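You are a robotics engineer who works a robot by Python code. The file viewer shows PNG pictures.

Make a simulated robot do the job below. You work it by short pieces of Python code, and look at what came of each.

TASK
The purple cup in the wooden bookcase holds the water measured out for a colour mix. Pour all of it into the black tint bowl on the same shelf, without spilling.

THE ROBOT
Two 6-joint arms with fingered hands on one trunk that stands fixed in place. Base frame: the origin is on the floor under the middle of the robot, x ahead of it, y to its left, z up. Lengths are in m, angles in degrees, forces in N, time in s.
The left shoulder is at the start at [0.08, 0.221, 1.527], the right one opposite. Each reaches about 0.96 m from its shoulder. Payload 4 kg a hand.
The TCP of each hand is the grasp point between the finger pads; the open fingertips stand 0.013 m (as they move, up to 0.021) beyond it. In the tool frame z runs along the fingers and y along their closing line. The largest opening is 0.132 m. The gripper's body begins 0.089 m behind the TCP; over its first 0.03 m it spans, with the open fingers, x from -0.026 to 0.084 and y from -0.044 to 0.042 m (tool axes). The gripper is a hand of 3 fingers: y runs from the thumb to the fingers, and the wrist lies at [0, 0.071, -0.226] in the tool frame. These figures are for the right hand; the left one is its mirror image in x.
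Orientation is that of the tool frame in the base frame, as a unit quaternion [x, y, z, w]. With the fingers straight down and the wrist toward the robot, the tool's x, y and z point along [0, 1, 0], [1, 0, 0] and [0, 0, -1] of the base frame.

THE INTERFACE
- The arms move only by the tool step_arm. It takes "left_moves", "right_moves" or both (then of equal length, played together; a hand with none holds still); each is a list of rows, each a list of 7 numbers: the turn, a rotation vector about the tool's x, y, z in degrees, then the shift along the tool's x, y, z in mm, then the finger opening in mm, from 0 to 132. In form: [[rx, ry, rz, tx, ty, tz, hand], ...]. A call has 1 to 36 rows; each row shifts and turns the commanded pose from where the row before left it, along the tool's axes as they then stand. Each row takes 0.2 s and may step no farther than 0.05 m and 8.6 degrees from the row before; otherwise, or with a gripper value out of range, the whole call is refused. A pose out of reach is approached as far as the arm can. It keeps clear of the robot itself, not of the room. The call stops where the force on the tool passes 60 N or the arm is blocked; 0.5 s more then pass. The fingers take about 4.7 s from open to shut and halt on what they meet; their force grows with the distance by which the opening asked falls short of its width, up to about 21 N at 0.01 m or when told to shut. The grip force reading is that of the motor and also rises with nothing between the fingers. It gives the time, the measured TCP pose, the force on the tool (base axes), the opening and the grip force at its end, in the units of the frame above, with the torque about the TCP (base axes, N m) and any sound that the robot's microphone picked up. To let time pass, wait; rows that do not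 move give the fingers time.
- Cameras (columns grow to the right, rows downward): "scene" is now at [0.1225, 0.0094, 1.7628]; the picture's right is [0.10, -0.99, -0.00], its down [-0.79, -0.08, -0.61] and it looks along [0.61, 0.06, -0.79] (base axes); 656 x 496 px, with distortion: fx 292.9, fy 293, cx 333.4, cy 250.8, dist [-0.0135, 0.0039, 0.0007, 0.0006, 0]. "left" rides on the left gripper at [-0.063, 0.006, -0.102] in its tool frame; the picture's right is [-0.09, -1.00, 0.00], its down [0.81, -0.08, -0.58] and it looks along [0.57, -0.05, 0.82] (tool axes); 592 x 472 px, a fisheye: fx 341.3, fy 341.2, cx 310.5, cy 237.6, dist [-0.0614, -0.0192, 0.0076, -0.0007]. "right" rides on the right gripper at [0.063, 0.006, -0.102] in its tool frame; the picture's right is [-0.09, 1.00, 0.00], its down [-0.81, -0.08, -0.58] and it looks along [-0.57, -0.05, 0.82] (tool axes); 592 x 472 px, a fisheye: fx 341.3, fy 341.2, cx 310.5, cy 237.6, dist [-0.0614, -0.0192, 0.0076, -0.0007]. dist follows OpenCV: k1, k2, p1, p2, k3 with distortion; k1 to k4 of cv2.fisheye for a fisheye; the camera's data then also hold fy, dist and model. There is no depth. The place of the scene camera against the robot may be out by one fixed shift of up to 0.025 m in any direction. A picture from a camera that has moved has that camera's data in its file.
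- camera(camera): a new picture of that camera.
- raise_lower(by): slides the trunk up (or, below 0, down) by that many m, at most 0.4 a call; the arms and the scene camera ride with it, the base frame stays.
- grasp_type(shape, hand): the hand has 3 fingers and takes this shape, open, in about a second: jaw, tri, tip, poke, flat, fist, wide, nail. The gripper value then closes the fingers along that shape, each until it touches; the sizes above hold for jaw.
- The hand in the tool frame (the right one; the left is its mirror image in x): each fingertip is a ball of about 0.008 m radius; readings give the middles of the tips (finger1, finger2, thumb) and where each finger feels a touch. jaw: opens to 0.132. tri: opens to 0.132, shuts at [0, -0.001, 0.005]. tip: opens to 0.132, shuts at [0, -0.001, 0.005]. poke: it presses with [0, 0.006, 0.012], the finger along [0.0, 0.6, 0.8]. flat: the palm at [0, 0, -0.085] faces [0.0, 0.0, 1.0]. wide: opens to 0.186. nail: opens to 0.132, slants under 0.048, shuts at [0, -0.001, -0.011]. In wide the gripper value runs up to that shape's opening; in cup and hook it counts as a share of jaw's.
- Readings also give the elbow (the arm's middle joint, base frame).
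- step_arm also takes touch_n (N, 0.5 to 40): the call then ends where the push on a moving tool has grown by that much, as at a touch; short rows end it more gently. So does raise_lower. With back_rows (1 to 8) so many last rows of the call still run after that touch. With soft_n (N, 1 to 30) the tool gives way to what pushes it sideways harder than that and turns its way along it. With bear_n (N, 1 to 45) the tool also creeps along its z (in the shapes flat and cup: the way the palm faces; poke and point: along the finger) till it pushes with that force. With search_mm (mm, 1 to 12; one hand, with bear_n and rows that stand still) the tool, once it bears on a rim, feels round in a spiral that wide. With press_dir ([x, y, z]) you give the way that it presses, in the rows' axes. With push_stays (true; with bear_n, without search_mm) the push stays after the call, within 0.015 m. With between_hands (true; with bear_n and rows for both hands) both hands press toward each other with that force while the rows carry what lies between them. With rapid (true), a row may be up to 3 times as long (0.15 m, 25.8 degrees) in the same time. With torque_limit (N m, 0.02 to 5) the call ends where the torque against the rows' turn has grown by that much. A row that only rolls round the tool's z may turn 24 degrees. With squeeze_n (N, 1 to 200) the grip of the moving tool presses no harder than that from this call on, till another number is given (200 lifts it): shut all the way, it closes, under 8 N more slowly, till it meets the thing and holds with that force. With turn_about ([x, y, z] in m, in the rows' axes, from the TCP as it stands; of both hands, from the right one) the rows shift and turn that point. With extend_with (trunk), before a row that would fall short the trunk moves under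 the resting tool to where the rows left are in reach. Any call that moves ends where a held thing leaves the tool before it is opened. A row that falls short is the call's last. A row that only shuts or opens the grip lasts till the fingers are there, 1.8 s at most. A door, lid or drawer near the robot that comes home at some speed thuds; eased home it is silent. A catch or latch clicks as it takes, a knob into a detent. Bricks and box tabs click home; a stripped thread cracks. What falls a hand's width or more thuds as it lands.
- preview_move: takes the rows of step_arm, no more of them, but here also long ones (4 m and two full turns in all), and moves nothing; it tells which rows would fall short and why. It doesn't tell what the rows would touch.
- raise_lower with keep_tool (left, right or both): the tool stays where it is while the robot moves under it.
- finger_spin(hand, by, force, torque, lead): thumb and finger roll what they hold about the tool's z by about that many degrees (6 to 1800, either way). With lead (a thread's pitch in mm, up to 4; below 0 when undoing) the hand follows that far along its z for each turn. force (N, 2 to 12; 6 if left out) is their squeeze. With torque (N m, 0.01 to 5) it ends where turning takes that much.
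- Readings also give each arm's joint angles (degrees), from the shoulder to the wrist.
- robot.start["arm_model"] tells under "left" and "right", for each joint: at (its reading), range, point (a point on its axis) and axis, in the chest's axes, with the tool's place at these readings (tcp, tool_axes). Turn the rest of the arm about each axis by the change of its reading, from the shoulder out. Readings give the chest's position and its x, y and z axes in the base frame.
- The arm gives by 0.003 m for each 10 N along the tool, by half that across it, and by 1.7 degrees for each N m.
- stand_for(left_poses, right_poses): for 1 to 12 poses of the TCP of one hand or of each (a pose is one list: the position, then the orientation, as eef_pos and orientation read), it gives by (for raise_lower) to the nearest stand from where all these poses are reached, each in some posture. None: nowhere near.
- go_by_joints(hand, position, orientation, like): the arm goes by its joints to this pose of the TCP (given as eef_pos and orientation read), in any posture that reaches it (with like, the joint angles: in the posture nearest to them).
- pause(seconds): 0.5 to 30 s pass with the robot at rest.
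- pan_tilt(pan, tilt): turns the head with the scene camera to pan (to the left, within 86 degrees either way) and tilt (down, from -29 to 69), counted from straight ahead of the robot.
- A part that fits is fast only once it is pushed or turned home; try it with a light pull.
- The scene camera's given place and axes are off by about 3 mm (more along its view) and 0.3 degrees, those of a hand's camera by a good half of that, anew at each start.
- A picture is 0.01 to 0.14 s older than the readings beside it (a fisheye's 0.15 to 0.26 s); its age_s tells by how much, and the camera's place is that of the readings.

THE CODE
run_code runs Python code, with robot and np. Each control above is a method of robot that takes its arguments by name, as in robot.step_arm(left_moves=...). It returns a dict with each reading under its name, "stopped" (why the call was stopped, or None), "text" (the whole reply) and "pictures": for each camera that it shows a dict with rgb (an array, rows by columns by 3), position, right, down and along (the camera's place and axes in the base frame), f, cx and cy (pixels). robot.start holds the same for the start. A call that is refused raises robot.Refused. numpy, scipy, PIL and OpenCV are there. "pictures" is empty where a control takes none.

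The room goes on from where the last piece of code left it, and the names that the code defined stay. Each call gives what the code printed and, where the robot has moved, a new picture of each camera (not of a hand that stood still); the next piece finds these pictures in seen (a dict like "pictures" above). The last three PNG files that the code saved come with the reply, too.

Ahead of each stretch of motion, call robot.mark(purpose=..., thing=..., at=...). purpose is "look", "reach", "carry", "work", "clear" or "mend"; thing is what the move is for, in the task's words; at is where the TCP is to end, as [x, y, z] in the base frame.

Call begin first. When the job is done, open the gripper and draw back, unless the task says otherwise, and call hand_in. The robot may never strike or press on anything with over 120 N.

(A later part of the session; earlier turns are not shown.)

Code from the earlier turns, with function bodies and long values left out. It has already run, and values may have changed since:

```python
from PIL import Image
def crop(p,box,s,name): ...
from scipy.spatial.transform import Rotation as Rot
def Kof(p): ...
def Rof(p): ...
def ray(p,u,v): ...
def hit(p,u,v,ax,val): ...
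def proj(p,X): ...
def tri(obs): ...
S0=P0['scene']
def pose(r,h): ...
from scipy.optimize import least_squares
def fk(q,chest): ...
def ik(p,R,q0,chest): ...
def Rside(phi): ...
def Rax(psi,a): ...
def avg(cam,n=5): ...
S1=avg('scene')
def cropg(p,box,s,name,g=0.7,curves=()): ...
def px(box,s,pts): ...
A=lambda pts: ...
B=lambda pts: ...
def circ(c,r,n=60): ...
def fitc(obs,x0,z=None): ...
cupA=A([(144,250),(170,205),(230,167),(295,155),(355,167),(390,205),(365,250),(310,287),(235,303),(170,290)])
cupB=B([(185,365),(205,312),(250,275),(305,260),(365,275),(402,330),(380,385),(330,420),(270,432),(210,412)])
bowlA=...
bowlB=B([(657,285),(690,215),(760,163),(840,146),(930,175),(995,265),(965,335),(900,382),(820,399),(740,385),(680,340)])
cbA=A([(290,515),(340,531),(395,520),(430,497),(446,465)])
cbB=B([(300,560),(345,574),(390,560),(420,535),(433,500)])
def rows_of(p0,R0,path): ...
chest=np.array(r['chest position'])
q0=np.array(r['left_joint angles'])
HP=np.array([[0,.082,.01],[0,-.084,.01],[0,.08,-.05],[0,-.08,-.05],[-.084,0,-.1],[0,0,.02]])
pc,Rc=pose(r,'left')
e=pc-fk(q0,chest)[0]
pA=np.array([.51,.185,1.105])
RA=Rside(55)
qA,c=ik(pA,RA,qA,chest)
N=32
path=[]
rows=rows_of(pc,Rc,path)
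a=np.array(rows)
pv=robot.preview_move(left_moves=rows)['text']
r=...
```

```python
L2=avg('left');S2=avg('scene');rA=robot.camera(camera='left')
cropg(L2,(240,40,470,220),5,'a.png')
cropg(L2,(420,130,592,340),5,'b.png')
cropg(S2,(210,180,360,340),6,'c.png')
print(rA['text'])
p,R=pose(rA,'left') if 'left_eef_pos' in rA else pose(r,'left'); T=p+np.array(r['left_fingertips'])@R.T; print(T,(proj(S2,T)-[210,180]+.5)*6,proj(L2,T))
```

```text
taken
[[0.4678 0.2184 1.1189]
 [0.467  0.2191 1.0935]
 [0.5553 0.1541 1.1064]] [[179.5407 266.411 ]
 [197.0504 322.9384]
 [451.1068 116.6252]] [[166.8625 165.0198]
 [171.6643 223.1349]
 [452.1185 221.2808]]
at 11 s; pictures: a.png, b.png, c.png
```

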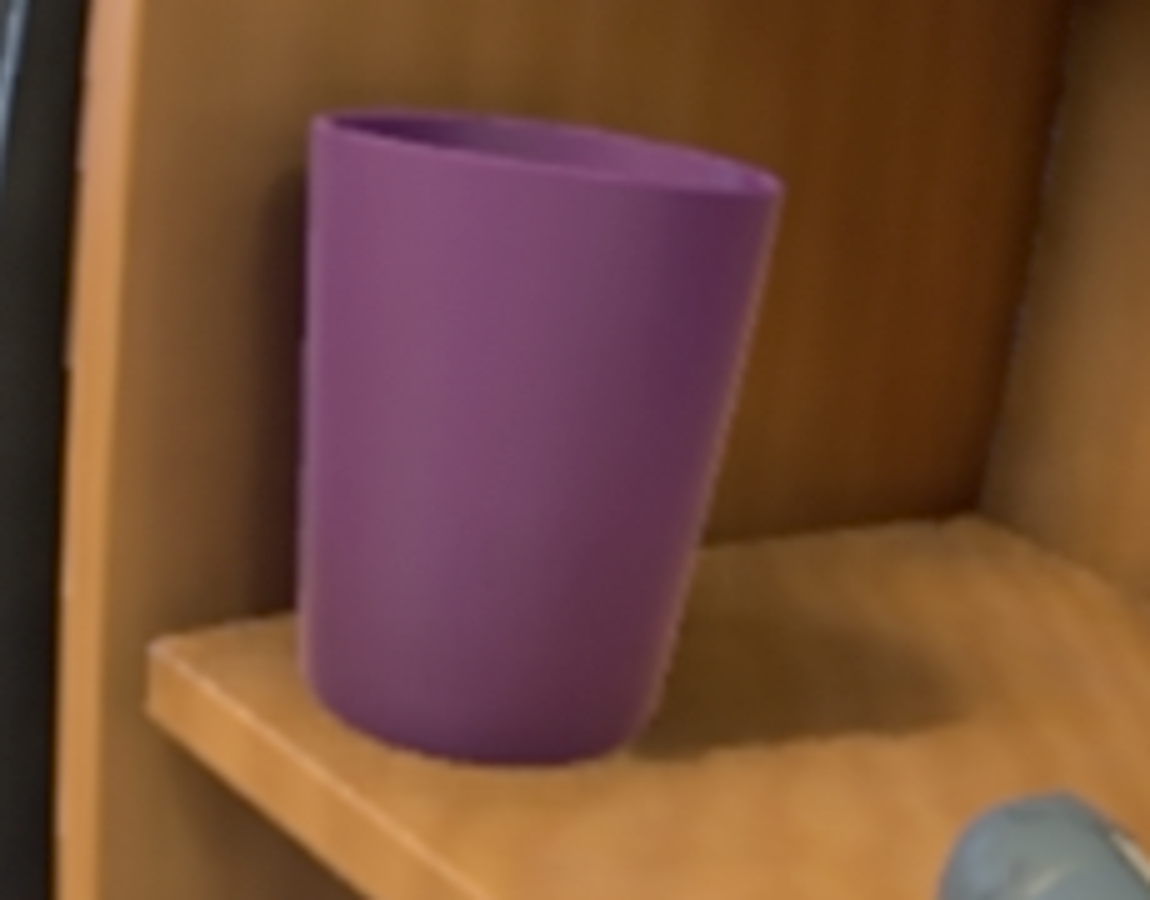

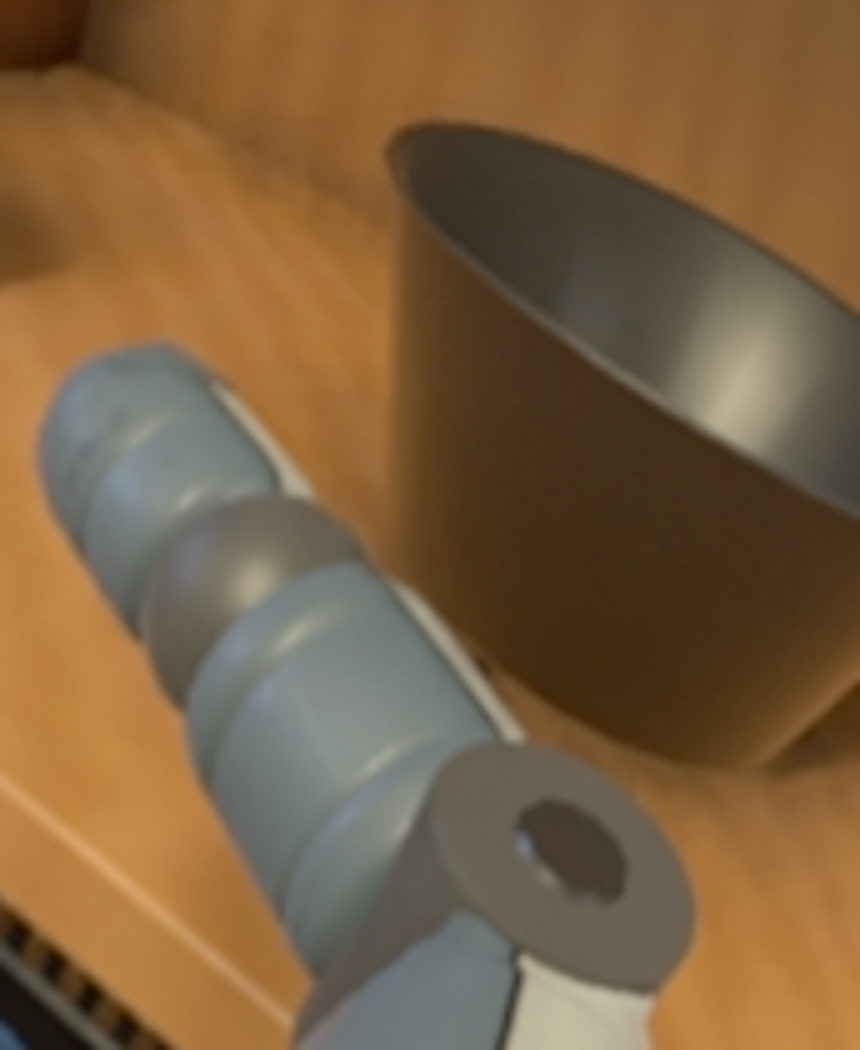

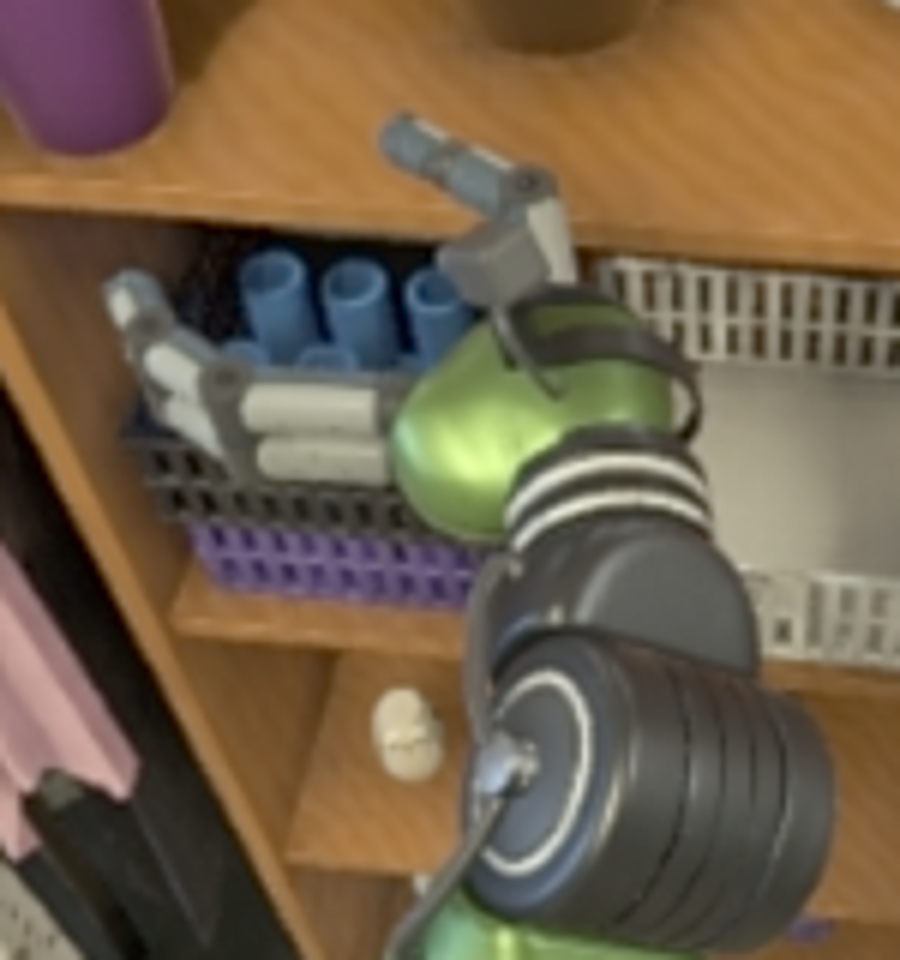

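```python
LA=lambda pts:px((240,40),5,pts);LB=lambda pts:px((420,130),5,pts);SC=lambda pts:px((210,180),6,pts)
cupL=LA([(314,122),(400,106),(500,114),(600,128),(700,151),(781,186),(700,194),(600,181),(500,163),(400,143)])
cbL=LA([(312,690),(360,731),(430,757),(520,768),(590,761),(632,740)])
bowlL=LB([(387,155),(450,122),(560,143),(700,207),(840,295),(430,228),(550,328),(700,430),(840,515)])
known=[(S2,SC([(133,296)])[0],T[0]),(S2,SC([(407,141)])[0],T[2]),(S0,(263.3,400.5),np.array([.2893,.2212,.7974])),(S0,(412,418.5),np.array([.2888,-.2194,.7973]))]
pts_obs={'corner':[(S1,A([(197,552)])[0]),(S0,B([(216,596)])[0]),(L2,LA([(151,645)])[0])],
 'back':[(S1,A([(432,117)])[0]),(S0,B([(398,124)])[0]),(L2,LA([(976,512)])[0])]}
circ_obs={'cup':[(S1,cupA),(S0,cupB),(L2,cupL)],'cb':[(S1,cbA),(S0,cbB),(L2,cbL)],'bowl':[(S1,bowlA),(S0,bowlB),(L2,bowlL)]}
def corr(p,x):
    q=dict(p);R=Rof(p)
    if p['model']=='fisheye': q['position']=p['position']+R@x[6:9];R=R@Rot.from_rotvec(x[9:12]).as_matrix()
    else: q['position']=p['position']+x[:3];R=R@Rot.from_rotvec(x[3:6]).as_matrix()
    q['right'],q['down'],q['along']=R.T;return q
def cdist(p,C,pts):
    uv=proj(p,C);out=[]
    for w in pts:
        i=np.argmin(np.linalg.norm(uv-w,axis=1));t=uv[(i+1)%len(uv)]-uv[i-1];t/=np.linalg.norm(t);d=np.array(w)-uv[i];out.append(t[0]*d[1]-t[1]*d[0])
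    return out
def res(x):
    cx,cy,zt,rt,rb,zs,fx,wy,bkx,bky,bx,by,bz,br=x[12:]
    o=list(x[:3]/.02)+list(x[3:6]/.004)+list(x[6:9]/.0015)+list(x[9:12]/.003)
    for p,uv,X in known: o+=list((proj(corr(p,x),X)[0]-uv)/.6)
    for k,X in(('corner',[fx,wy,zs]),('back',[bkx,bky,zs])):
        for p,uv in pts_obs[k]: o+=list((proj(corr(p,x),np.array(X))[0]-uv)/.6)
    for k,C in(('cup',circ([cx,cy,zt],rt,360)),('cb',circ([cx,cy,zs],rb,360)),('bowl',circ([bx,by,bz],br,360))):
        for p,pts in circ_obs[k]: o+=list(np.array(cdist(corr(p,x),C,pts))/.6)
    return np.array(o)
x0=np.r_[.01,-.016,.0,np.zeros(9),.636,.308,1.133,.0376,.029,1.033,.592,.35,.84,.35,.73,.136,1.088,.0645]
s=least_squares(res,x0,x_scale=.001);X=s.x
print(X[:12]);print(dict(zip('cx,cy,zt,rt,rb,zs,fx,wy,bkx,bky,bx,by,bz,br'.split(','),X[12:].round(4).tolist())));print(np.std(s.fun),np.sqrt(np.diag(np.linalg.inv(s.jac.T@s.jac))))
L2c=corr(L2,X);S2c=corr(S2,X)
print('wall front',hit(L2c,*LA([(118,400)])[0],1,X[19]))
for n,a_,b_ in(('thumb knuckle',SC([(531,183)])[0],LB([(572,850)])[0]),('f knuckle',SC([(226,380)])[0],(68,234))):
    Y,e_=tri([(S2c,*a_),(L2c,*b_)]);print(n,R.T@(Y-p),e_)
```

```text
[ 0.0055 -0.0145  0.0061  0.0032  0.0006 -0.0027  0.0024 -0.0013  0.0011
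 -0.0065 -0.0013  0.0018]
{'cx': 0.6332, 'cy': 0.3097, 'zt': 1.1392, 'rt': 0.0376, 'rb': 0.0297, 'zs': 1.0395, 'fx': 0.5894, 'wy': 0.3504, 'bkx': 0.8455, 'bky': 0.3509, 'bx': 0.7234, 'by': 0.1368, 'bz': 1.099, 'br': 0.0648}
0.7149875172698359 [0.0027 0.0021 0.0013 0.0029 0.0025 0.0021 0.001  0.001  0.0013 0.0021
 0.0024 0.0023 0.0014 0.0012 0.0013 0.0004 0.0005 0.0016 0.0015 0.0017
 0.0032 0.002  0.002  0.001  0.0014 0.0005]
wall front [0.5808 0.3504 1.0874]
thumb knuckle [-0.0095 -0.0629 -0.049 ] [array([-0.3, -0.2]), array([0.6, 2.3])]
f knuckle [-0.0188  0.0583 -0.0476] [array([-0.2, -0.4]), array([-0.9,  3.2])]
at 11 s; pictures: none, as the robot has not moved
```

```python
cup=np.array([X[12],X[13]]);zs=X[17];bowl=np.array([X[22],X[23],X[24]]);WY=X[19]
PHI=68;RG=Rside(PHI);pG=np.array([*cup,1.090])
def ease(t): return t*t*(3-2*t)
def bez(P,s):
    P=[np.array(a,float) for a in P]
    while len(P)>1: P=[a+(b-a)*s for a,b in zip(P,P[1:])]
    return P[0]
def slerp(R0,R1,s): return R0@Rot.from_rotvec(Rot.from_matrix(R0.T@R1).as_rotvec()*s).as_matrix()
def brief(r):
    print('stopped',r['stopped']);print('\n'.join(l for l in r['text'].split('\n') if not l.startswith(('right','chest axes','head','trunk'))))
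pc,Rc=pose(r,'left');pB=pG-.055*RG[:,2]
N=10;path=[(bez([pc,pB-.045*RG[:,2],pB],ease(i/N)),slerp(Rc,RG,ease(i/N)),86) for i in range(1,N+1)]
rows=rows_of(pc,Rc,path)
pv=robot.preview_move(left_moves=rows+[[0,0,0,0,0,55,86]])['text'];print(pv)
if pv.startswith('every row'):
    robot.mark(purpose="reach",thing="purple cup",at=pG.tolist())
    r=robot.step_arm(left_moves=rows);brief(r);print(pB)
```

```text
every row is in reach
left fingertips at the last pose, as now bent (base frame): [[0.584, 0.335, 1.101], [0.584, 0.335, 1.077], [0.685, 0.293, 1.089]]
stopped None
time_s: 13.5
left_eef_pos: [0.6131, 0.2604, 1.0886]
left_orientation: [-0.394, 0.587, 0.394, 0.587]
left_ft_force: [0.0, -0.7, -0.1]
left_wrist_torque: [0.03, -0.03, -0.01]
left_width: 0.0855
left_finger_force: 0.1
left_shape: jaw
left_fingertips: [[-0.0117, 0.0511, 0.0041], [0.0117, 0.0509, 0.005], [-0.0002, -0.0524, 0.0039]]
left_joint angles: [-20.5, 11.0, 0.0, 115.8, -62.1, -57.8, 135.0]
left_elbow: [0.1833, 0.1813, 0.9147]
left joints allow a turn about the tool's z of: [90.0, -20.0]
chest position: [0.0022, -0.0011, 1.2763]
[0.6126 0.2587 1.09  ]
at 14 s; pictures: scene, left
```

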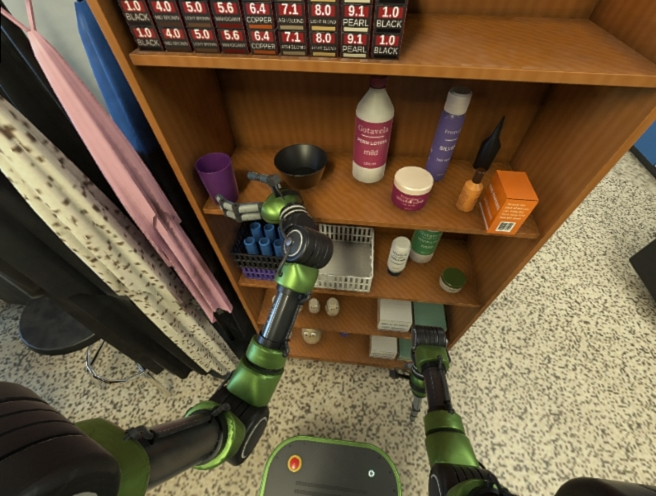

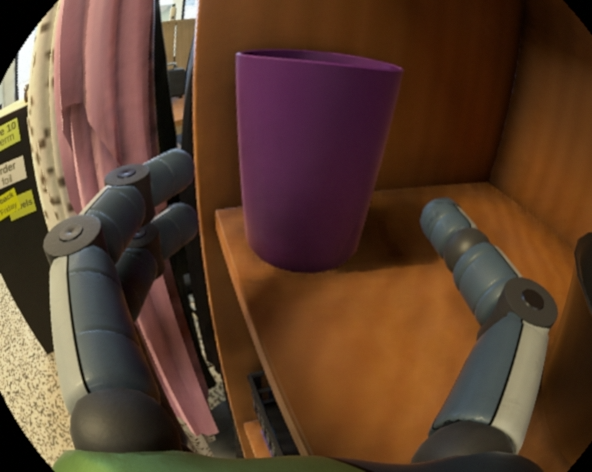

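```python
L3=avg('left');L3c=corr(L3,X)
line=lambda a,b,n=30:np.linspace(a,b,n)
cropg(L3c,(190,30,520,290),4,'a.png',curves=[circ([*cup,X[14]],X[15]),circ([*cup,zs],X[16]),line([X[18],WY,zs],[X[20],X[21],zs]),line([X[18],WY,zs],[X[18],.2,zs])])
```

```text
at 14 s; pictures: a.png
```

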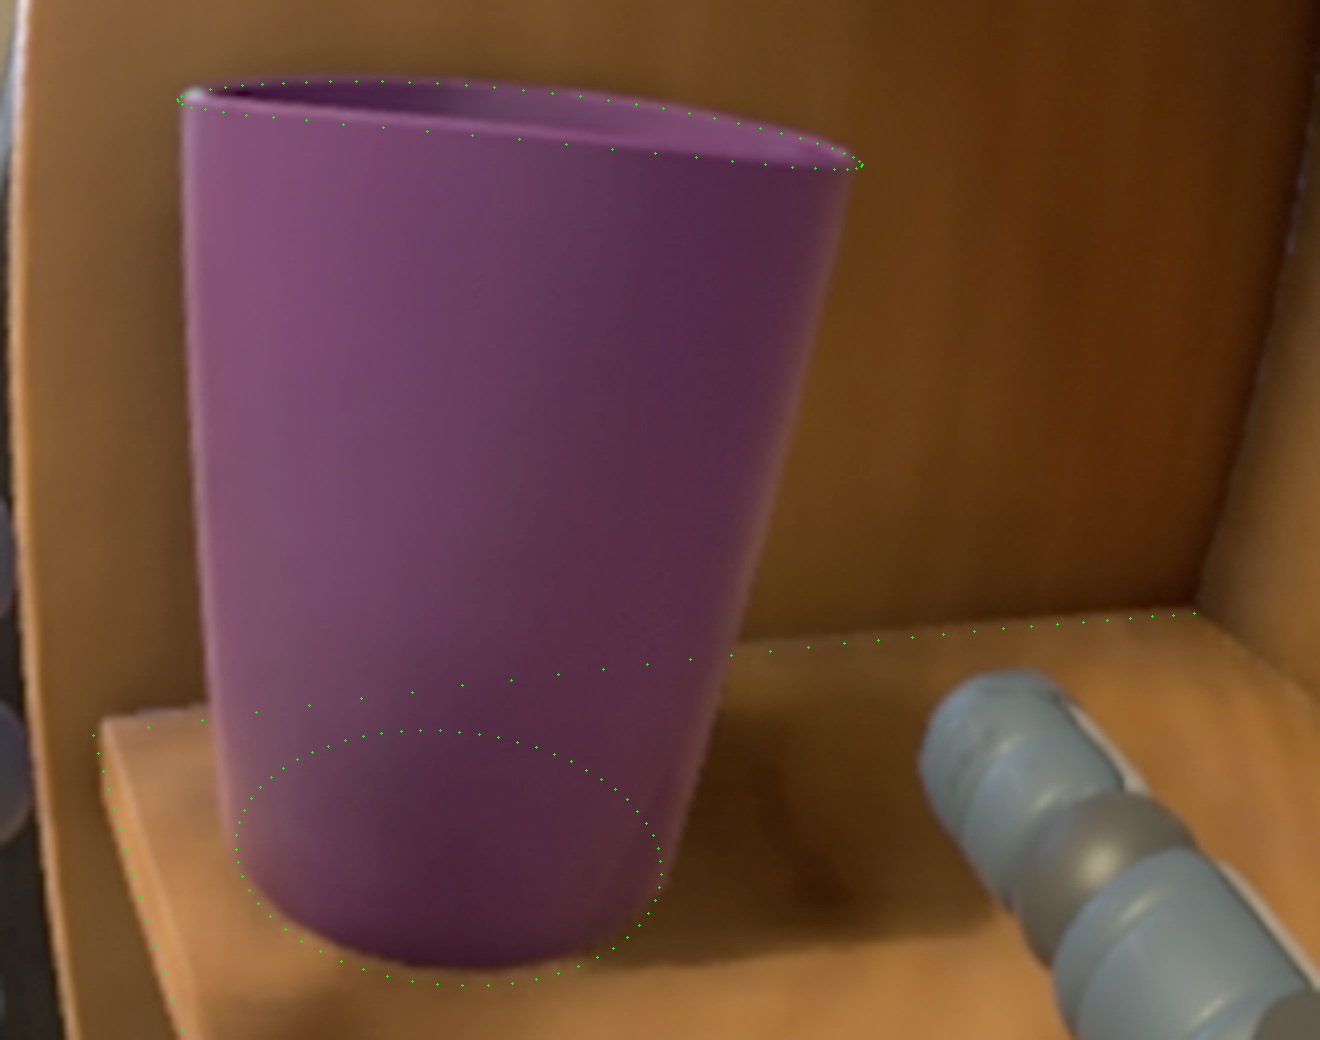

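```python
d=np.diff([ease(i/7) for i in range(8)])*56
robot.mark(purpose="reach",thing="purple cup",at=pG.tolist())
r=robot.step_arm(left_moves=[[0,0,0,0,0,float(a),86] for a in d],touch_n=4);brief(r)
L4=robot.camera(camera='left')['pictures']['left'];Image.fromarray(L4['rgb']).save('a.png')
if r['stopped'] is None:
    r=robot.step_arm(left_moves=[[0,0,0,0,0,0,54]]*3,squeeze_n=14);brief(r)
```

```text
stopped None
time_s: 16.4
left_eef_pos: [0.6334, 0.3109, 1.0884]
left_orientation: [-0.394, 0.587, 0.395, 0.587]
left_ft_force: [-0.3, 0.3, -0.4]
left_wrist_torque: [-0.03, 0.02, 0.01]
left_width: 0.0855
left_finger_force: 0.0
left_shape: jaw
left_fingertips: [[-0.0117, 0.0511, 0.0041], [0.0117, 0.0509, 0.005], [-0.0002, -0.0524, 0.0039]]
left_joint angles: [-13.0, 11.8, 0.0, 114.6, -55.6, -52.5, 131.5]
left_elbow: [0.1898, 0.1985, 0.9165]
left joints allow a turn about the tool's z of: [100.0, -20.0]
chest position: [0.0024, -0.001, 1.2763]
stopped None
time_s: 17.8
left_eef_pos: [0.6336, 0.3111, 1.0884]
left_orientation: [-0.394, 0.587, 0.395, 0.587]
left_ft_force: [0.6, 0.0, -0.6]
left_mean force: [0.42, 0.49, 0.11]
left_wrist_torque: [0.02, -0.06, 0.03]
left_width: 0.0609
left_finger_force: 13.3
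left_shape: jaw
left_fingertips: [[-0.0118, 0.039, 0.0055], [0.0122, 0.0378, 0.0051], [-0.0005, -0.0386, 0.003]]
left_touch: [[-0.012, 0.0336, 0.0038], [0.0114, 0.0337, 0.0019], [-0.0006, -0.0334, 0.002]]
left_joint angles: [-13.0, 11.8, 0.0, 114.6, -55.6, -52.5, 131.5]
left_elbow: [0.1898, 0.1985, 0.9165]
left joints allow a turn about the tool's z of: [100.0, -20.0]
chest position: [0.0019, 0.0005, 1.2771]
at 18 s; pictures: scene, left, a.png
```

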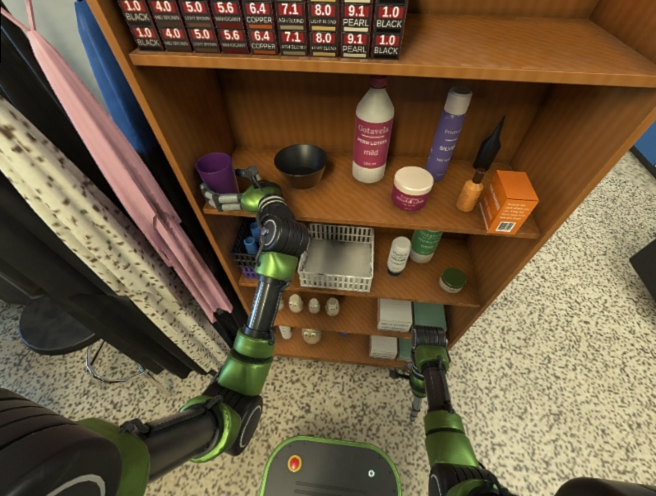

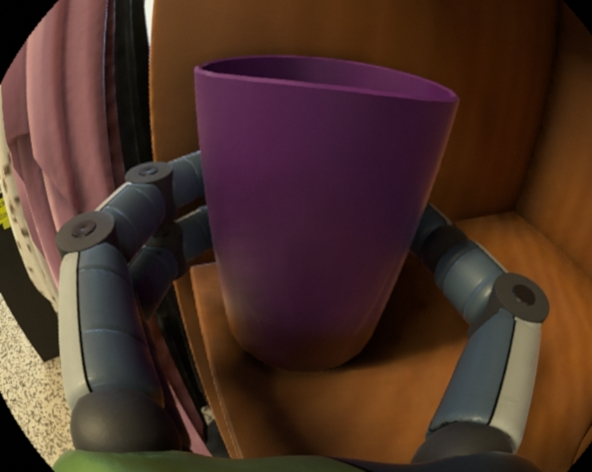

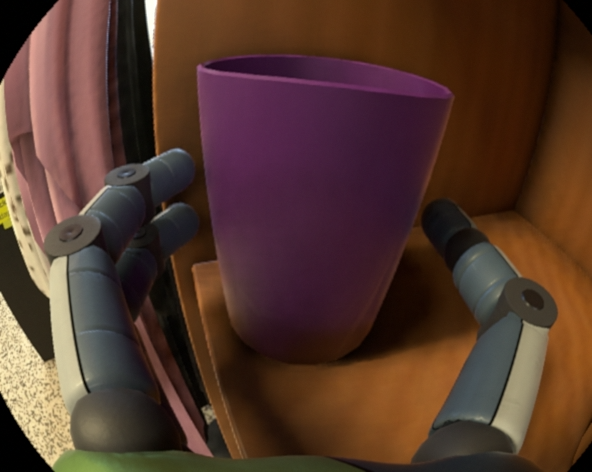

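```python
rG=r;pGm,RGm=pose(r,'left')
L5=avg('left')
def toolcam(p,r):
    pp,R=pose(r,'left');q=corr(p,X);q['position']=R.T@(q['position']-pp);q['right'],q['down'],q['along']=(R.T@Rof(q)).T;return q
TC=toolcam(L5,r);print(TC['position'],Rof(TC))
cropg(L5,(170,30,480,390),3,'a.png')
```

```text
[-0.0628  0.0046 -0.1005] [[-0.0894  0.8105  0.579 ]
 [-0.9961 -0.0744 -0.0497]
 [ 0.0028 -0.581   0.8139]]
at 18 s; pictures: a.png
```

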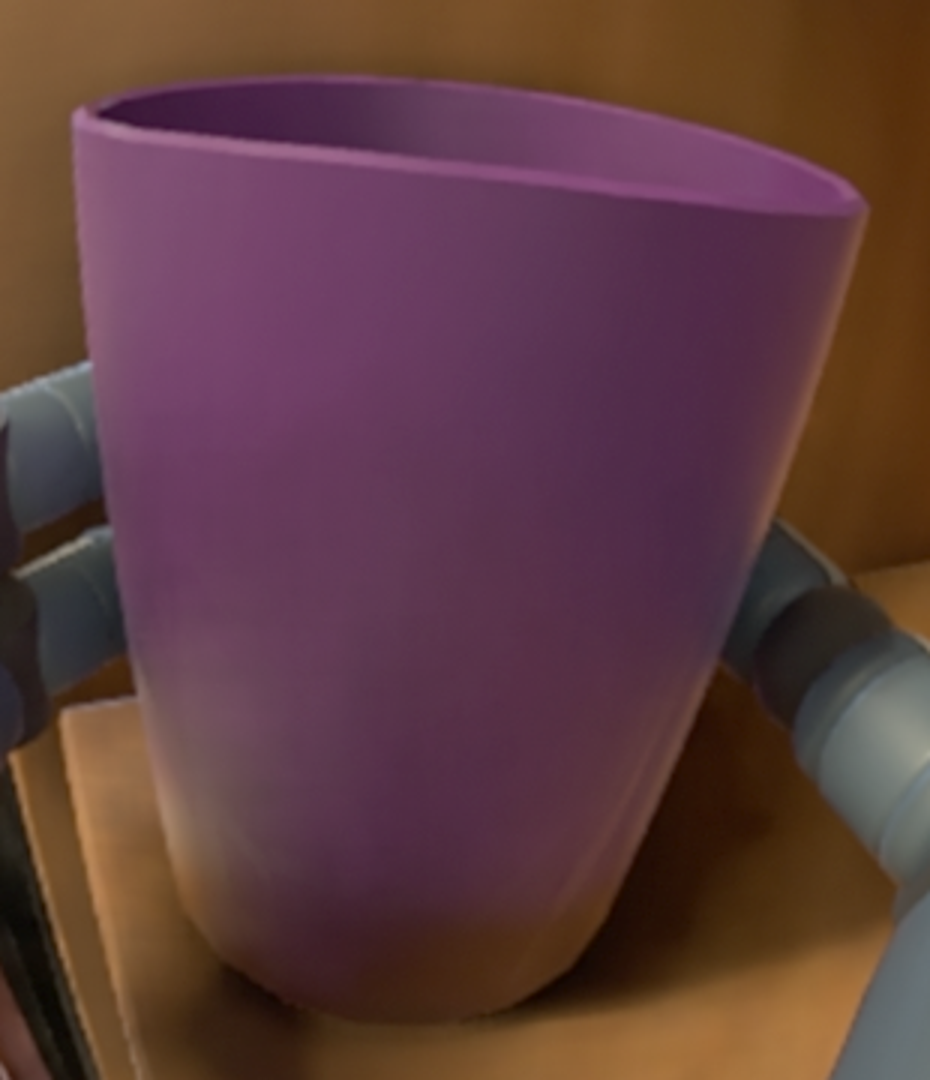

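```python
LC=lambda pts:px((170,30),3,pts)
rimP=LC([(73,120),(150,88),(250,76),(350,73),(500,84),(650,111),(780,152),(868,208),(780,216),(650,203),(500,183),(300,162),(150,145)])
baseP=LC([(225,965),(290,1005),(410,1025),(500,1012),(570,970)])
def cupcirc(y,h,rad,n=360):
    t=np.linspace(0,2*np.pi,n,endpoint=False);C=np.c_[-h+0*t,rad*np.cos(t),rad*np.sin(t)]
    return C@Rot.from_rotvec([0,y[3],y[4]]).as_matrix().T+y[:3]
f=lambda y:np.r_[cdist(TC,cupcirc(y,.05,.0375),rimP),cdist(TC,cupcirc(y,-.05,y[5]),baseP),(y[5]-.0297)/.001]
s=least_squares(f,[0,0,0,0,0,.03],x_scale=.001);Y=s.x;print(Y,np.degrees(Y[3:5]),np.std(s.fun))
lipT=np.array([-.0505,-.0372,-.003])
cupPts=np.vstack([cupcirc(np.r_[Y[:3],0,0],h,.0338+h*.076,36) for h in np.linspace(-.05,.05,21)])
th=np.array([[0,-.0386,.003],[0,-.047,-.018],[0,-.061,-.046],[0,-.033,-.09]])
sph=np.vstack([line(th[i],th[i+1],8) for i in range(3)]+[[[-.07,.006,-.105],[0,0,-.125]]]);sphr=np.r_[np.linspace(.009,.013,24),.025,.045]
bowlPts=np.vstack([circ([*bowl[:2],bowl[2]-k*.06],.065-k*.025,90) for k in np.linspace(0,1,7)])
from scipy.spatial import cKDTree
BT=cKDTree(bowlPts)
def clear(p,R):
    C=p+cupPts@R.T;Sx=p+sph@R.T
    return np.array([BT.query(C)[0].min(),(BT.query(Sx)[0]-sphr).min(),min(C[:,2].min(),(Sx[:,2]-sphr).min())-zs,WY-C[:,1].max()])
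PP=35;dvec=np.array([np.sin(np.radians(PP)),-np.cos(np.radians(PP)),0])
from scipy.interpolate import PchipInterpolator as Pc
offf=Pc([0,30,48,70,90,120],[-.050,-.032,-.024,-.022,-.020,-.014]);hf=Pc([0,30,48,70,90,120],[.072,.060,.047,.032,.024,.020])
def pourpose(a):
    R=Rax(PP,a)@Rside(PP);lip=bowl+dvec*offf(a)+[0,0,hf(a)];return lip-R@lipT,R
q=np.array(r['left_joint angles'])
for a in (0,10,20,30,40,48,55,60,70,80,90,100,110,120):
    p,R=pourpose(a);q,c=ik(p,R,q,chest);print(a,p,'clr',clear(p,R),np.round(q),'wrist',fk(q,chest)[2][5])
```

```text
[-0.0022 -0.001  -0.0015 -0.0092  0.0025  0.0314] [-0.5247  0.1419] 0.675944834379416
0 [0.6758 0.2099 1.1205] clr [0.0015 0.0094 0.0332 0.1047] [-12.  10.   0. 123. -11. -44.  98.] wrist [0.4504 0.1384 1.1205]
10 [0.6749 0.2112 1.1249] clr [0.0026 0.0047 0.0329 0.1045] [-12.  12.   0. 124. -10. -53.  89.] wrist [0.4501 0.1388 1.1372]
20 [0.6744 0.2119 1.1293] clr [ 0.0023 -0.0004  0.0342  0.098 ] [-13.  14.   0. 125. -10. -62.  81.] wrist [0.4515 0.1369 1.1534]
30 [0.6745 0.2118 1.1339] clr [ 0.0054 -0.0054  0.0374  0.0933] [-13.  16.   0. 125. -12. -71.  74.] wrist [0.4545 0.1325 1.1692]
40 [0.6755 0.2103 1.1373] clr [ 0.0086 -0.0095  0.0413  0.0909] [-14.  18.   0. 124. -15. -79.  67.] wrist [0.4596 0.1252 1.1828]
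48 [0.6763 0.2093 1.1399] clr [ 0.0111 -0.0074  0.0432  0.0897] [-15.  20.   0. 124. -18. -84.  62.] wrist [0.4643 0.1186 1.1924]
55 [0.6766 0.2088 1.1424] clr [ 0.0135 -0.0078  0.0411  0.0886] [-15.  22.   0. 123. -21. -89.  56.] wrist [0.4685 0.1126 1.2003]
60 [0.677  0.2082 1.1442] clr [ 0.015  -0.0088  0.0401  0.0885] [-16.  23.   0. 122. -23. -92.  53.] wrist [0.4719 0.1077 1.2054]
70 [0.6787 0.2058 1.1487] clr [ 0.018  -0.0066  0.0401  0.0899] [-17.  25.   0. 120. -28. -98.  45.] wrist [0.48   0.0962 1.2151]
80 [0.6815 0.2018 1.1541] clr [ 0.0216 -0.002   0.0427  0.0934] [ -19.   28.    0.  118.  -34. -102.   37.] wrist [0.4896 0.0824 1.2237]
90 [0.6854 0.1962 1.1602] clr [0.0261 0.0025 0.0479 0.0987] [ -20.   30.    0.  115.  -41. -106.   29.] wrist [0.5005 0.0668 1.2309]
100 [0.6904 0.189  1.1664] clr [0.0317 0.0073 0.0551 0.1058] [ -21.   33.    0.  111.  -48. -109.   21.] wrist [0.5126 0.0496 1.236 ]
110 [0.6965 0.1804 1.1718] clr [0.0376 0.0125 0.0632 0.1147] [ -23.   35.    0.  107.  -55. -110.   13.] wrist [0.5255 0.0312 1.2382]
120 [0.7034 0.1705 1.1765] clr [0.0441 0.0181 0.0723 0.1253] [ -24.   37.    0.  103.  -62. -111.    6.] wrist [0.5388 0.0122 1.2377]
at 18 s; pictures: none, as the robot has not moved
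```

```python
print(hit(TC,438,241,0,0),hit(TC,523,294,0,-.009),hit(TC,465,460,0,0))
th=np.array([[0,-.0386,.003],hit(TC,438,241,0,0),hit(TC,523,294,0,-.009)*[0,1,1],[0,-.033,-.09]])
sph=np.vstack([line(th[i],th[i+1],8) for i in range(3)]+[[[-.07,.006,-.105],[0,0,-.125]]]);sphr=np.r_[np.linspace(.0085,.0115,24),.022,.042]
lipT=np.array([-.052,-.038,-.0015])
def pp_(a,h,off,lat,psi,beta):
    R=Rax(psi,a)@Rside(psi-beta);f=np.radians(psi);d=np.array([np.sin(f),-np.cos(f),0]);ax=np.array([np.cos(f),np.sin(f),0])
    b=np.radians(beta);lT=np.array([-.052,-.001-.037*np.cos(b),-.0015+.037*np.sin(b)])
    return bowl+d*off+ax*lat+[0,0,h]-R@lT,R
for psi,beta,off,lat in((35,0,-.024,0),(35,0,-.03,-.008),(25,0,-.03,-.008),(35,8,-.03,-.008),(45,8,-.03,-.008)):
    print(psi,beta,off,lat);q=np.array(r['left_joint angles']);o=[]
    for a in (0,20,35,48,60,70,80,90,100,110):
        h=.12
        while h>.015 and clear(*pp_(a,h-.001,off,lat,psi,beta))[:2].min()>.007: h-=.001
        p,R=pp_(a,h,off,lat,psi,beta);q,c=ik(p,R,q,chest);o.append((a,round(h*1000),round(q[5])))
    print(o,fk(q,chest)[2][5])
```

```text
[ 0.     -0.046  -0.0085] [-0.009  -0.0607 -0.0447] [ 0.     -0.0326 -0.0861]
35 0 -0.024 0
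[(0, 107, -48), (20, 99, -67), (35, 71, -77), (48, 70, -88), (60, 62, -96), (70, 51, -101), (80, 37, -104), (90, 24, -106), (100, 15, -108), (110, 15, -110)] [0.5193 0.0374 1.2339]
35 0 -0.03 -0.008
[(0, 107, -49), (20, 95, -67), (35, 74, -78), (48, 67, -88), (60, 54, -96), (70, 39, -100), (80, 21, -103), (90, 15, -106), (100, 15, -109), (110, 15, -111)] [0.5093 0.0378 1.2339]
25 0 -0.03 -0.008
[(0, 107, -49), (20, 95, -67), (35, 74, -78), (48, 67, -87), (60, 54, -94), (70, 39, -98), (80, 20, -100), (90, 15, -103), (100, 15, -105), (110, 15, -106)] [0.4953 0.0764 1.2339]
35 8 -0.03 -0.008
[(0, 107, -49), (20, 95, -71), (35, 67, -83), (48, 59, -95), (60, 46, -103), (70, 32, -108), (80, 15, -112), (90, 15, -116), (100, 15, -118), (110, 15, -120)] [0.5252 0.0362 1.2626]
45 8 -0.03 -0.008
[(0, 107, -50), (20, 95, -71), (35, 68, -84), (48, 58, -96), (60, 46, -104), (70, 32, -110), (80, 15, -114), (90, 15, -118), (100, 15, -122), (110, 15, -124)] [0.5457 0.0033 1.2626]
at 18 s; pictures: none, as the robot has not moved
```

```python
PSI,BETA=25,4
offf=Pc([0,42,55,70,90,112],[-.08,-.036,-.029,-.027,-.024,-.018]);hf=Pc([0,42,50,60,70,80,90,112],[.08,.070,.064,.054,.043,.034,.028,.023])
pourpose=lambda a:pp_(a,float(hf(a)),float(offf(a)),-.008,PSI,BETA)
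A0=42;pP,RP=pourpose(A0);W=54
ctrl=[pGm,pGm+[0,-.015,.035],pP+[-.02,.045,0],pP]
def carry(s):
    a=A0*ease(np.clip((s-.35)/.65,0,1));ph=PHI+(PSI-BETA-PHI)*ease(np.clip((s-.05)/.8,0,1))
    return bez(ctrl,s),Rax(ph+BETA,a)@Rside(ph)
N=22;tt=lambda t:.6*ease(t)+.4*t*t*(2-t)
path=[(*carry(ease(i/N)*.75+.25*i/N),W) for i in range(1,N+1)]
for p,R,_ in path[::2]: print(p,clear(p,R))
q=np.array(r['left_joint angles'])
for a in range(42,113,10):
    p,R=pourpose(a);q,c=ik(p,R,q,chest);print(a,p,clear(p,R),np.round(q))
rows=rows_of(pGm,RGm,path);a=np.array(rows);print(np.linalg.norm(a[:,:3],axis=1).round(1),np.linalg.norm(a[:,3:6],axis=1).round(1))
pv=robot.preview_move(left_moves=rows_of(pGm,RGm,path+[(*pourpose(a),W) for a in range(49,113,7)]))['text'];print(pv)
ok=min(clear(p,R)[:2].min() for p,R,_ in path)>.006 and np.linalg.norm(a[:,:3],axis=1).max()<8.5
if pv.startswith('every row') and ok:
    robot.mark(purpose="carry",thing="purple cup",at=pP.tolist())
    r=robot.step_arm(left_moves=rows);brief(r);print(pP,Rot.from_matrix(RP).as_quat())
```

```text
[0.6336 0.3104 1.0901] [0.0942 0.0418 0.0027 0.0042]
[0.6339 0.3077 1.0959] [0.0921 0.0397 0.0086 0.0069]
[0.6351 0.3032 1.1044] [0.0883 0.0366 0.0171 0.0115]
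[0.6376 0.2969 1.1145] [0.0824 0.0339 0.0272 0.0177]
[0.6417 0.2886 1.1252] [0.0743 0.0337 0.0377 0.0261]
[0.6472 0.2787 1.1352] [0.0661 0.0343 0.045  0.0397]
[0.6535 0.2673 1.1436] [0.0589 0.0331 0.0496 0.0445]
[0.6602 0.2552 1.1497] [0.0514 0.0296 0.0536 0.0498]
[0.6663 0.2435 1.1535] [0.0437 0.0231 0.0572 0.0575]
[0.6714 0.2332 1.1552] [0.0371 0.0167 0.0593 0.0661]
[0.6748 0.2259 1.1557] [0.0321 0.0131 0.06   0.073 ]
42 [0.6757 0.2237 1.1557] [0.0304 0.0121 0.06   0.0751] [ -5.  20.   0. 129.   5. -87.  54.]
52 [0.6777 0.2195 1.1591] [0.0322 0.0104 0.0637 0.077 ] [ -7.  23.   0. 128.  -1. -94.  48.]
62 [0.6788 0.2171 1.1599] [0.0323 0.0096 0.0591 0.0781] [  -9.   25.    0.  127.   -8. -100.   41.]
72 [0.6804 0.2137 1.16  ] [0.0305 0.0098 0.0553 0.0812] [ -11.   27.    0.  125.  -15. -104.   34.]
82 [0.6828 0.2085 1.1619] [0.0295 0.0116 0.0549 0.0866] [ -13.   28.    0.  123.  -23. -108.   26.]
92 [0.6862 0.2013 1.166 ] [0.0312 0.0146 0.0585 0.0937] [ -16.   30.    0.  120.  -31. -110.   18.]
102 [0.6904 0.1921 1.1712] [0.0349 0.0185 0.0649 0.1025] [ -18.   32.    0.  117.  -40. -112.   10.]
112 [0.6955 0.1812 1.1766] [0.0405 0.0236 0.0733 0.1132] [ -21.   34.    0.  113.  -48. -112.    3.]
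[0.2 0.  0.1 0.7 1.5 2.4 3.3 4.2 4.9 5.7 6.5 7.1 7.3 6.9 6.2 5.1 3.9 2.8
 1.8 1.  0.4 0.1] [1.8 2.8 3.7 4.5 5.2 5.8 6.4 6.8 7.2 7.5 7.7 7.8 7.8 7.6 7.4 7.1 6.7 6.1
 5.4 4.6 3.5 2.3]
every row is in reach
left fingertips at the last pose, as now bent (base frame): [[0.712, 0.162, 1.209], [0.703, 0.182, 1.217], [0.689, 0.195, 1.141]]
stopped None
time_s: 22.8
left_eef_pos: [0.6747, 0.2245, 1.1552]
left_orientation: [0.124, 0.713, 0.365, 0.585]
left_ft_force: [-0.3, 0.2, -1.4]
left_wrist_torque: [0.01, -0.03, 0.0]
left_width: 0.0608
left_finger_force: 14.6
left_shape: jaw
left_fingertips: [[-0.0118, 0.039, 0.0055], [0.0122, 0.0378, 0.0051], [-0.0005, -0.0386, 0.003]]
left_touch: [[-0.0126, 0.0344, 0.0032], [0.0102, 0.0333, 0.0026], [0.0, -0.0336, 0.0024]]
left_joint angles: [-4.9, 20.0, 0.0, 130.2, 5.2, -87.8, 54.4]
left_elbow: [0.2442, 0.2082, 0.939]
left joints allow a turn about the tool's z of: [240.0, -90.0]
chest position: [0.0021, 0.0006, 1.2771]
[0.6757 0.2237 1.1557] [0.125  0.7125 0.3656 0.5856]
at 23 s; pictures: scene, left
```

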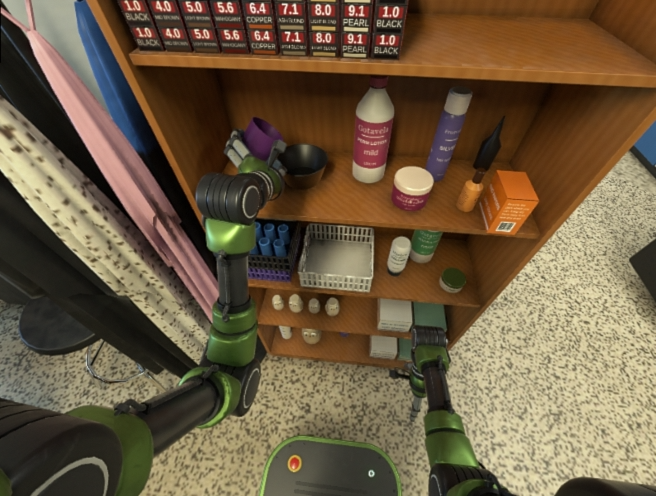

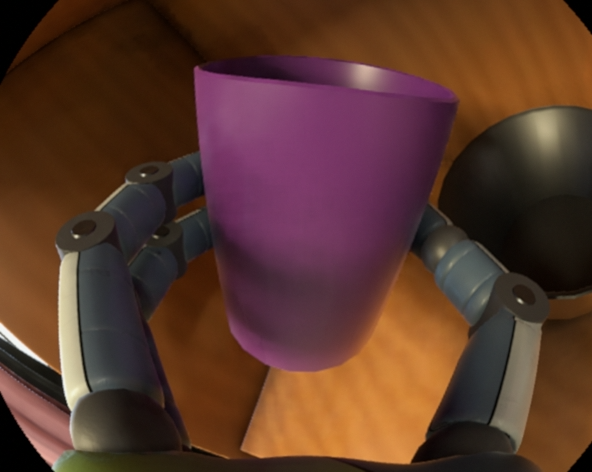

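```python
L6=corr(avg('left'),X);S6=corr(avg('scene'),X)
p,R=pose(r,'left');rim=p+cupcirc(Y,.05,.0375,60)@R.T;lip=rim[rim[:,2].argmin()];print(lip,lip-bowl)
cv=[circ(bowl,.065),rim,line(lip,[*lip[:2],bowl[2]])]
cropg(L6,(380,60,592,340),4,'a.png',curves=cv)
cropg(S6,(200,100,350,220),7,'b.png',curves=cv)
```

```text
[0.701  0.1667 1.1683] [-0.0224  0.03    0.0693]
at 23 s; pictures: a.png, b.png
```

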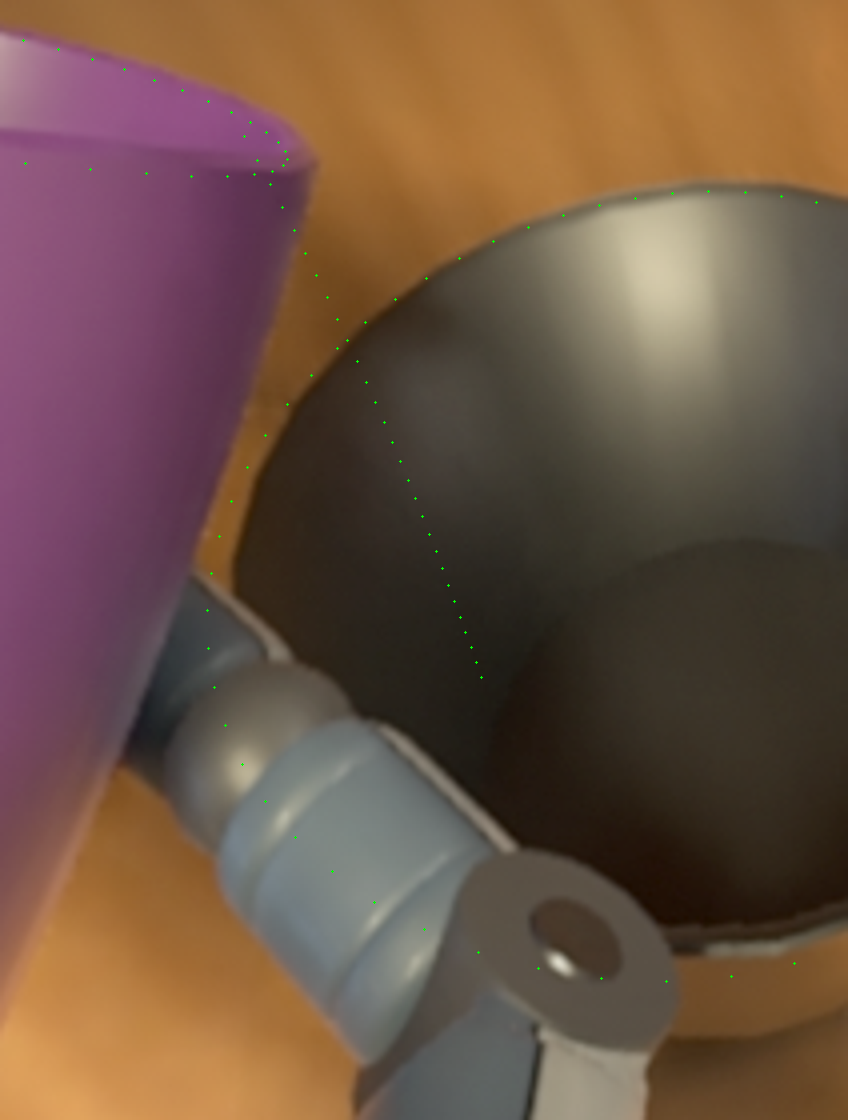

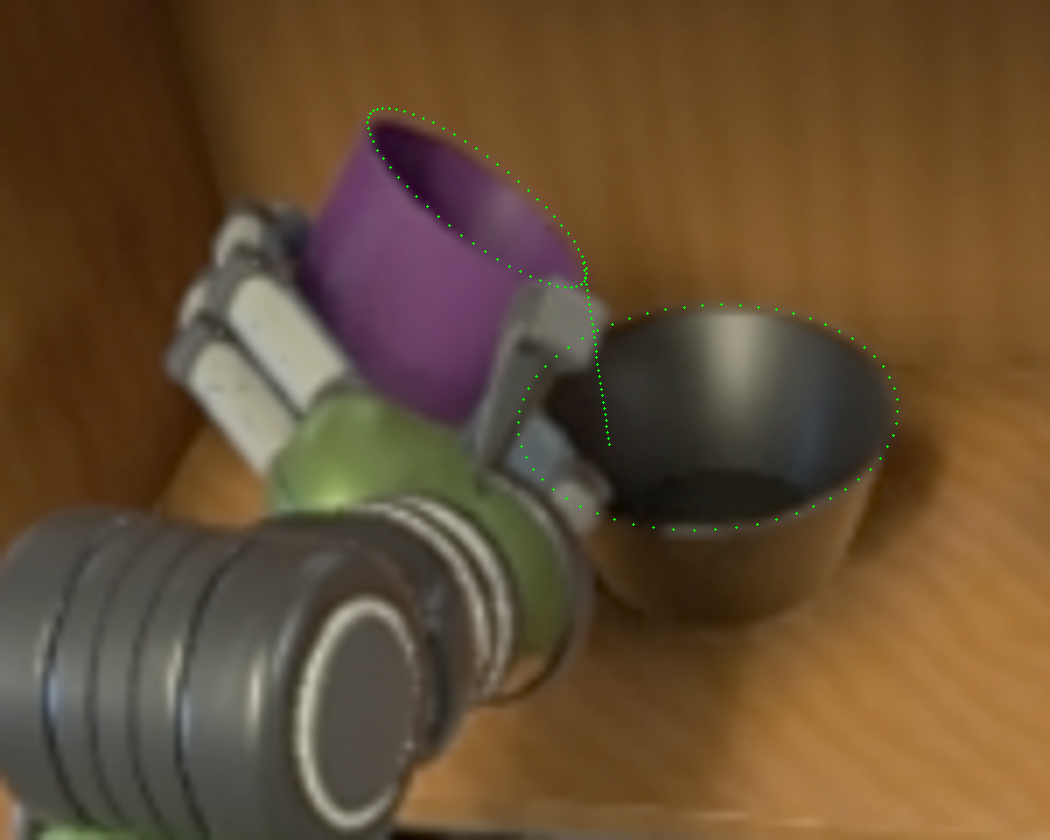

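```python
adj=np.array([.003,-.004,0])
angs=np.r_[43.5,46,49,51.8,54,np.linspace(54,92,27)[1:],94.5,98,102,106,108]
def pourpose2(a):
    p,R=pourpose(a);return p+adj*ease(np.clip((a-42)/12,0,1)),R
path=[(*pourpose2(a),W) for a in angs];print(len(path))
rows=rows_of(pP,RP,path)
pv=robot.preview_move(left_moves=rows)['text'];print(pv)
if pv.startswith('every row'):
    robot.mark(purpose="work",thing="pour the water from the purple cup into the black tint bowl",at=path[-1][0].tolist())
    r=robot.step_arm(left_moves=rows);brief(r)
    r=robot.pause(seconds=1.5);brief(r);print(path[-1][0])
    cropg(avg('scene'),(220,90,370,220),7,'b.png')
```

```text
36
every row is in reach
left fingertips at the last pose, as now bent (base frame): [[0.712, 0.164, 1.208], [0.702, 0.185, 1.215], [0.691, 0.193, 1.138]]
stopped None
time_s: 30.5
left_eef_pos: [0.695, 0.1816, 1.1752]
left_orientation: [0.474, 0.553, 0.631, 0.266]
left_ft_force: [-0.6, 0.5, -0.6]
left_wrist_torque: [0.0, -0.01, -0.03]
left_width: 0.0611
left_finger_force: 14.1
left_shape: jaw
left_fingertips: [[-0.0118, 0.039, 0.0055], [0.0122, 0.0378, 0.0051], [-0.0005, -0.0386, 0.003]]
left_touch: [[-0.0121, 0.0341, 0.0032], [0.0113, 0.0327, 0.0017], [-0.0001, -0.0335, 0.0017]]
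left_joint angles: [-20.2, 33.9, 0.0, 114.7, -45.5, -111.9, 5.9]
left_elbow: [0.3073, 0.1368, 0.9855]
left joints allow a turn about the tool's z of: [180.0, -150.0]
chest position: [0.0022, -0.0, 1.2771]
stopped None
time_s: 32.0
left_eef_pos: [0.6951, 0.1818, 1.1751]
left_orientation: [0.476, 0.552, 0.631, 0.267]
left_ft_force: [0.7, 0.0, 1.0]
left_mean force: [0.09, -0.09, -0.3]
left_wrist_torque: [0.0, -0.02, 0.0]
left_width: 0.0611
left_finger_force: 14.0
left_shape: jaw
left_fingertips: [[-0.0118, 0.039, 0.0055], [0.0122, 0.0378, 0.0051], [-0.0005, -0.0386, 0.003]]
left_touch: [[-0.012, 0.0337, 0.0032], [0.0113, 0.0336, 0.0023], [0.0002, -0.0329, 0.0017]]
left_joint angles: [-20.2, 33.9, 0.0, 114.6, -45.6, -111.8, 5.9]
left_elbow: [0.3073, 0.1368, 0.9855]
chest position: [0.0022, 0.0001, 1.2771]
[0.6964 0.1818 1.1743]
at 32 s; pictures: scene, left, b.png
```

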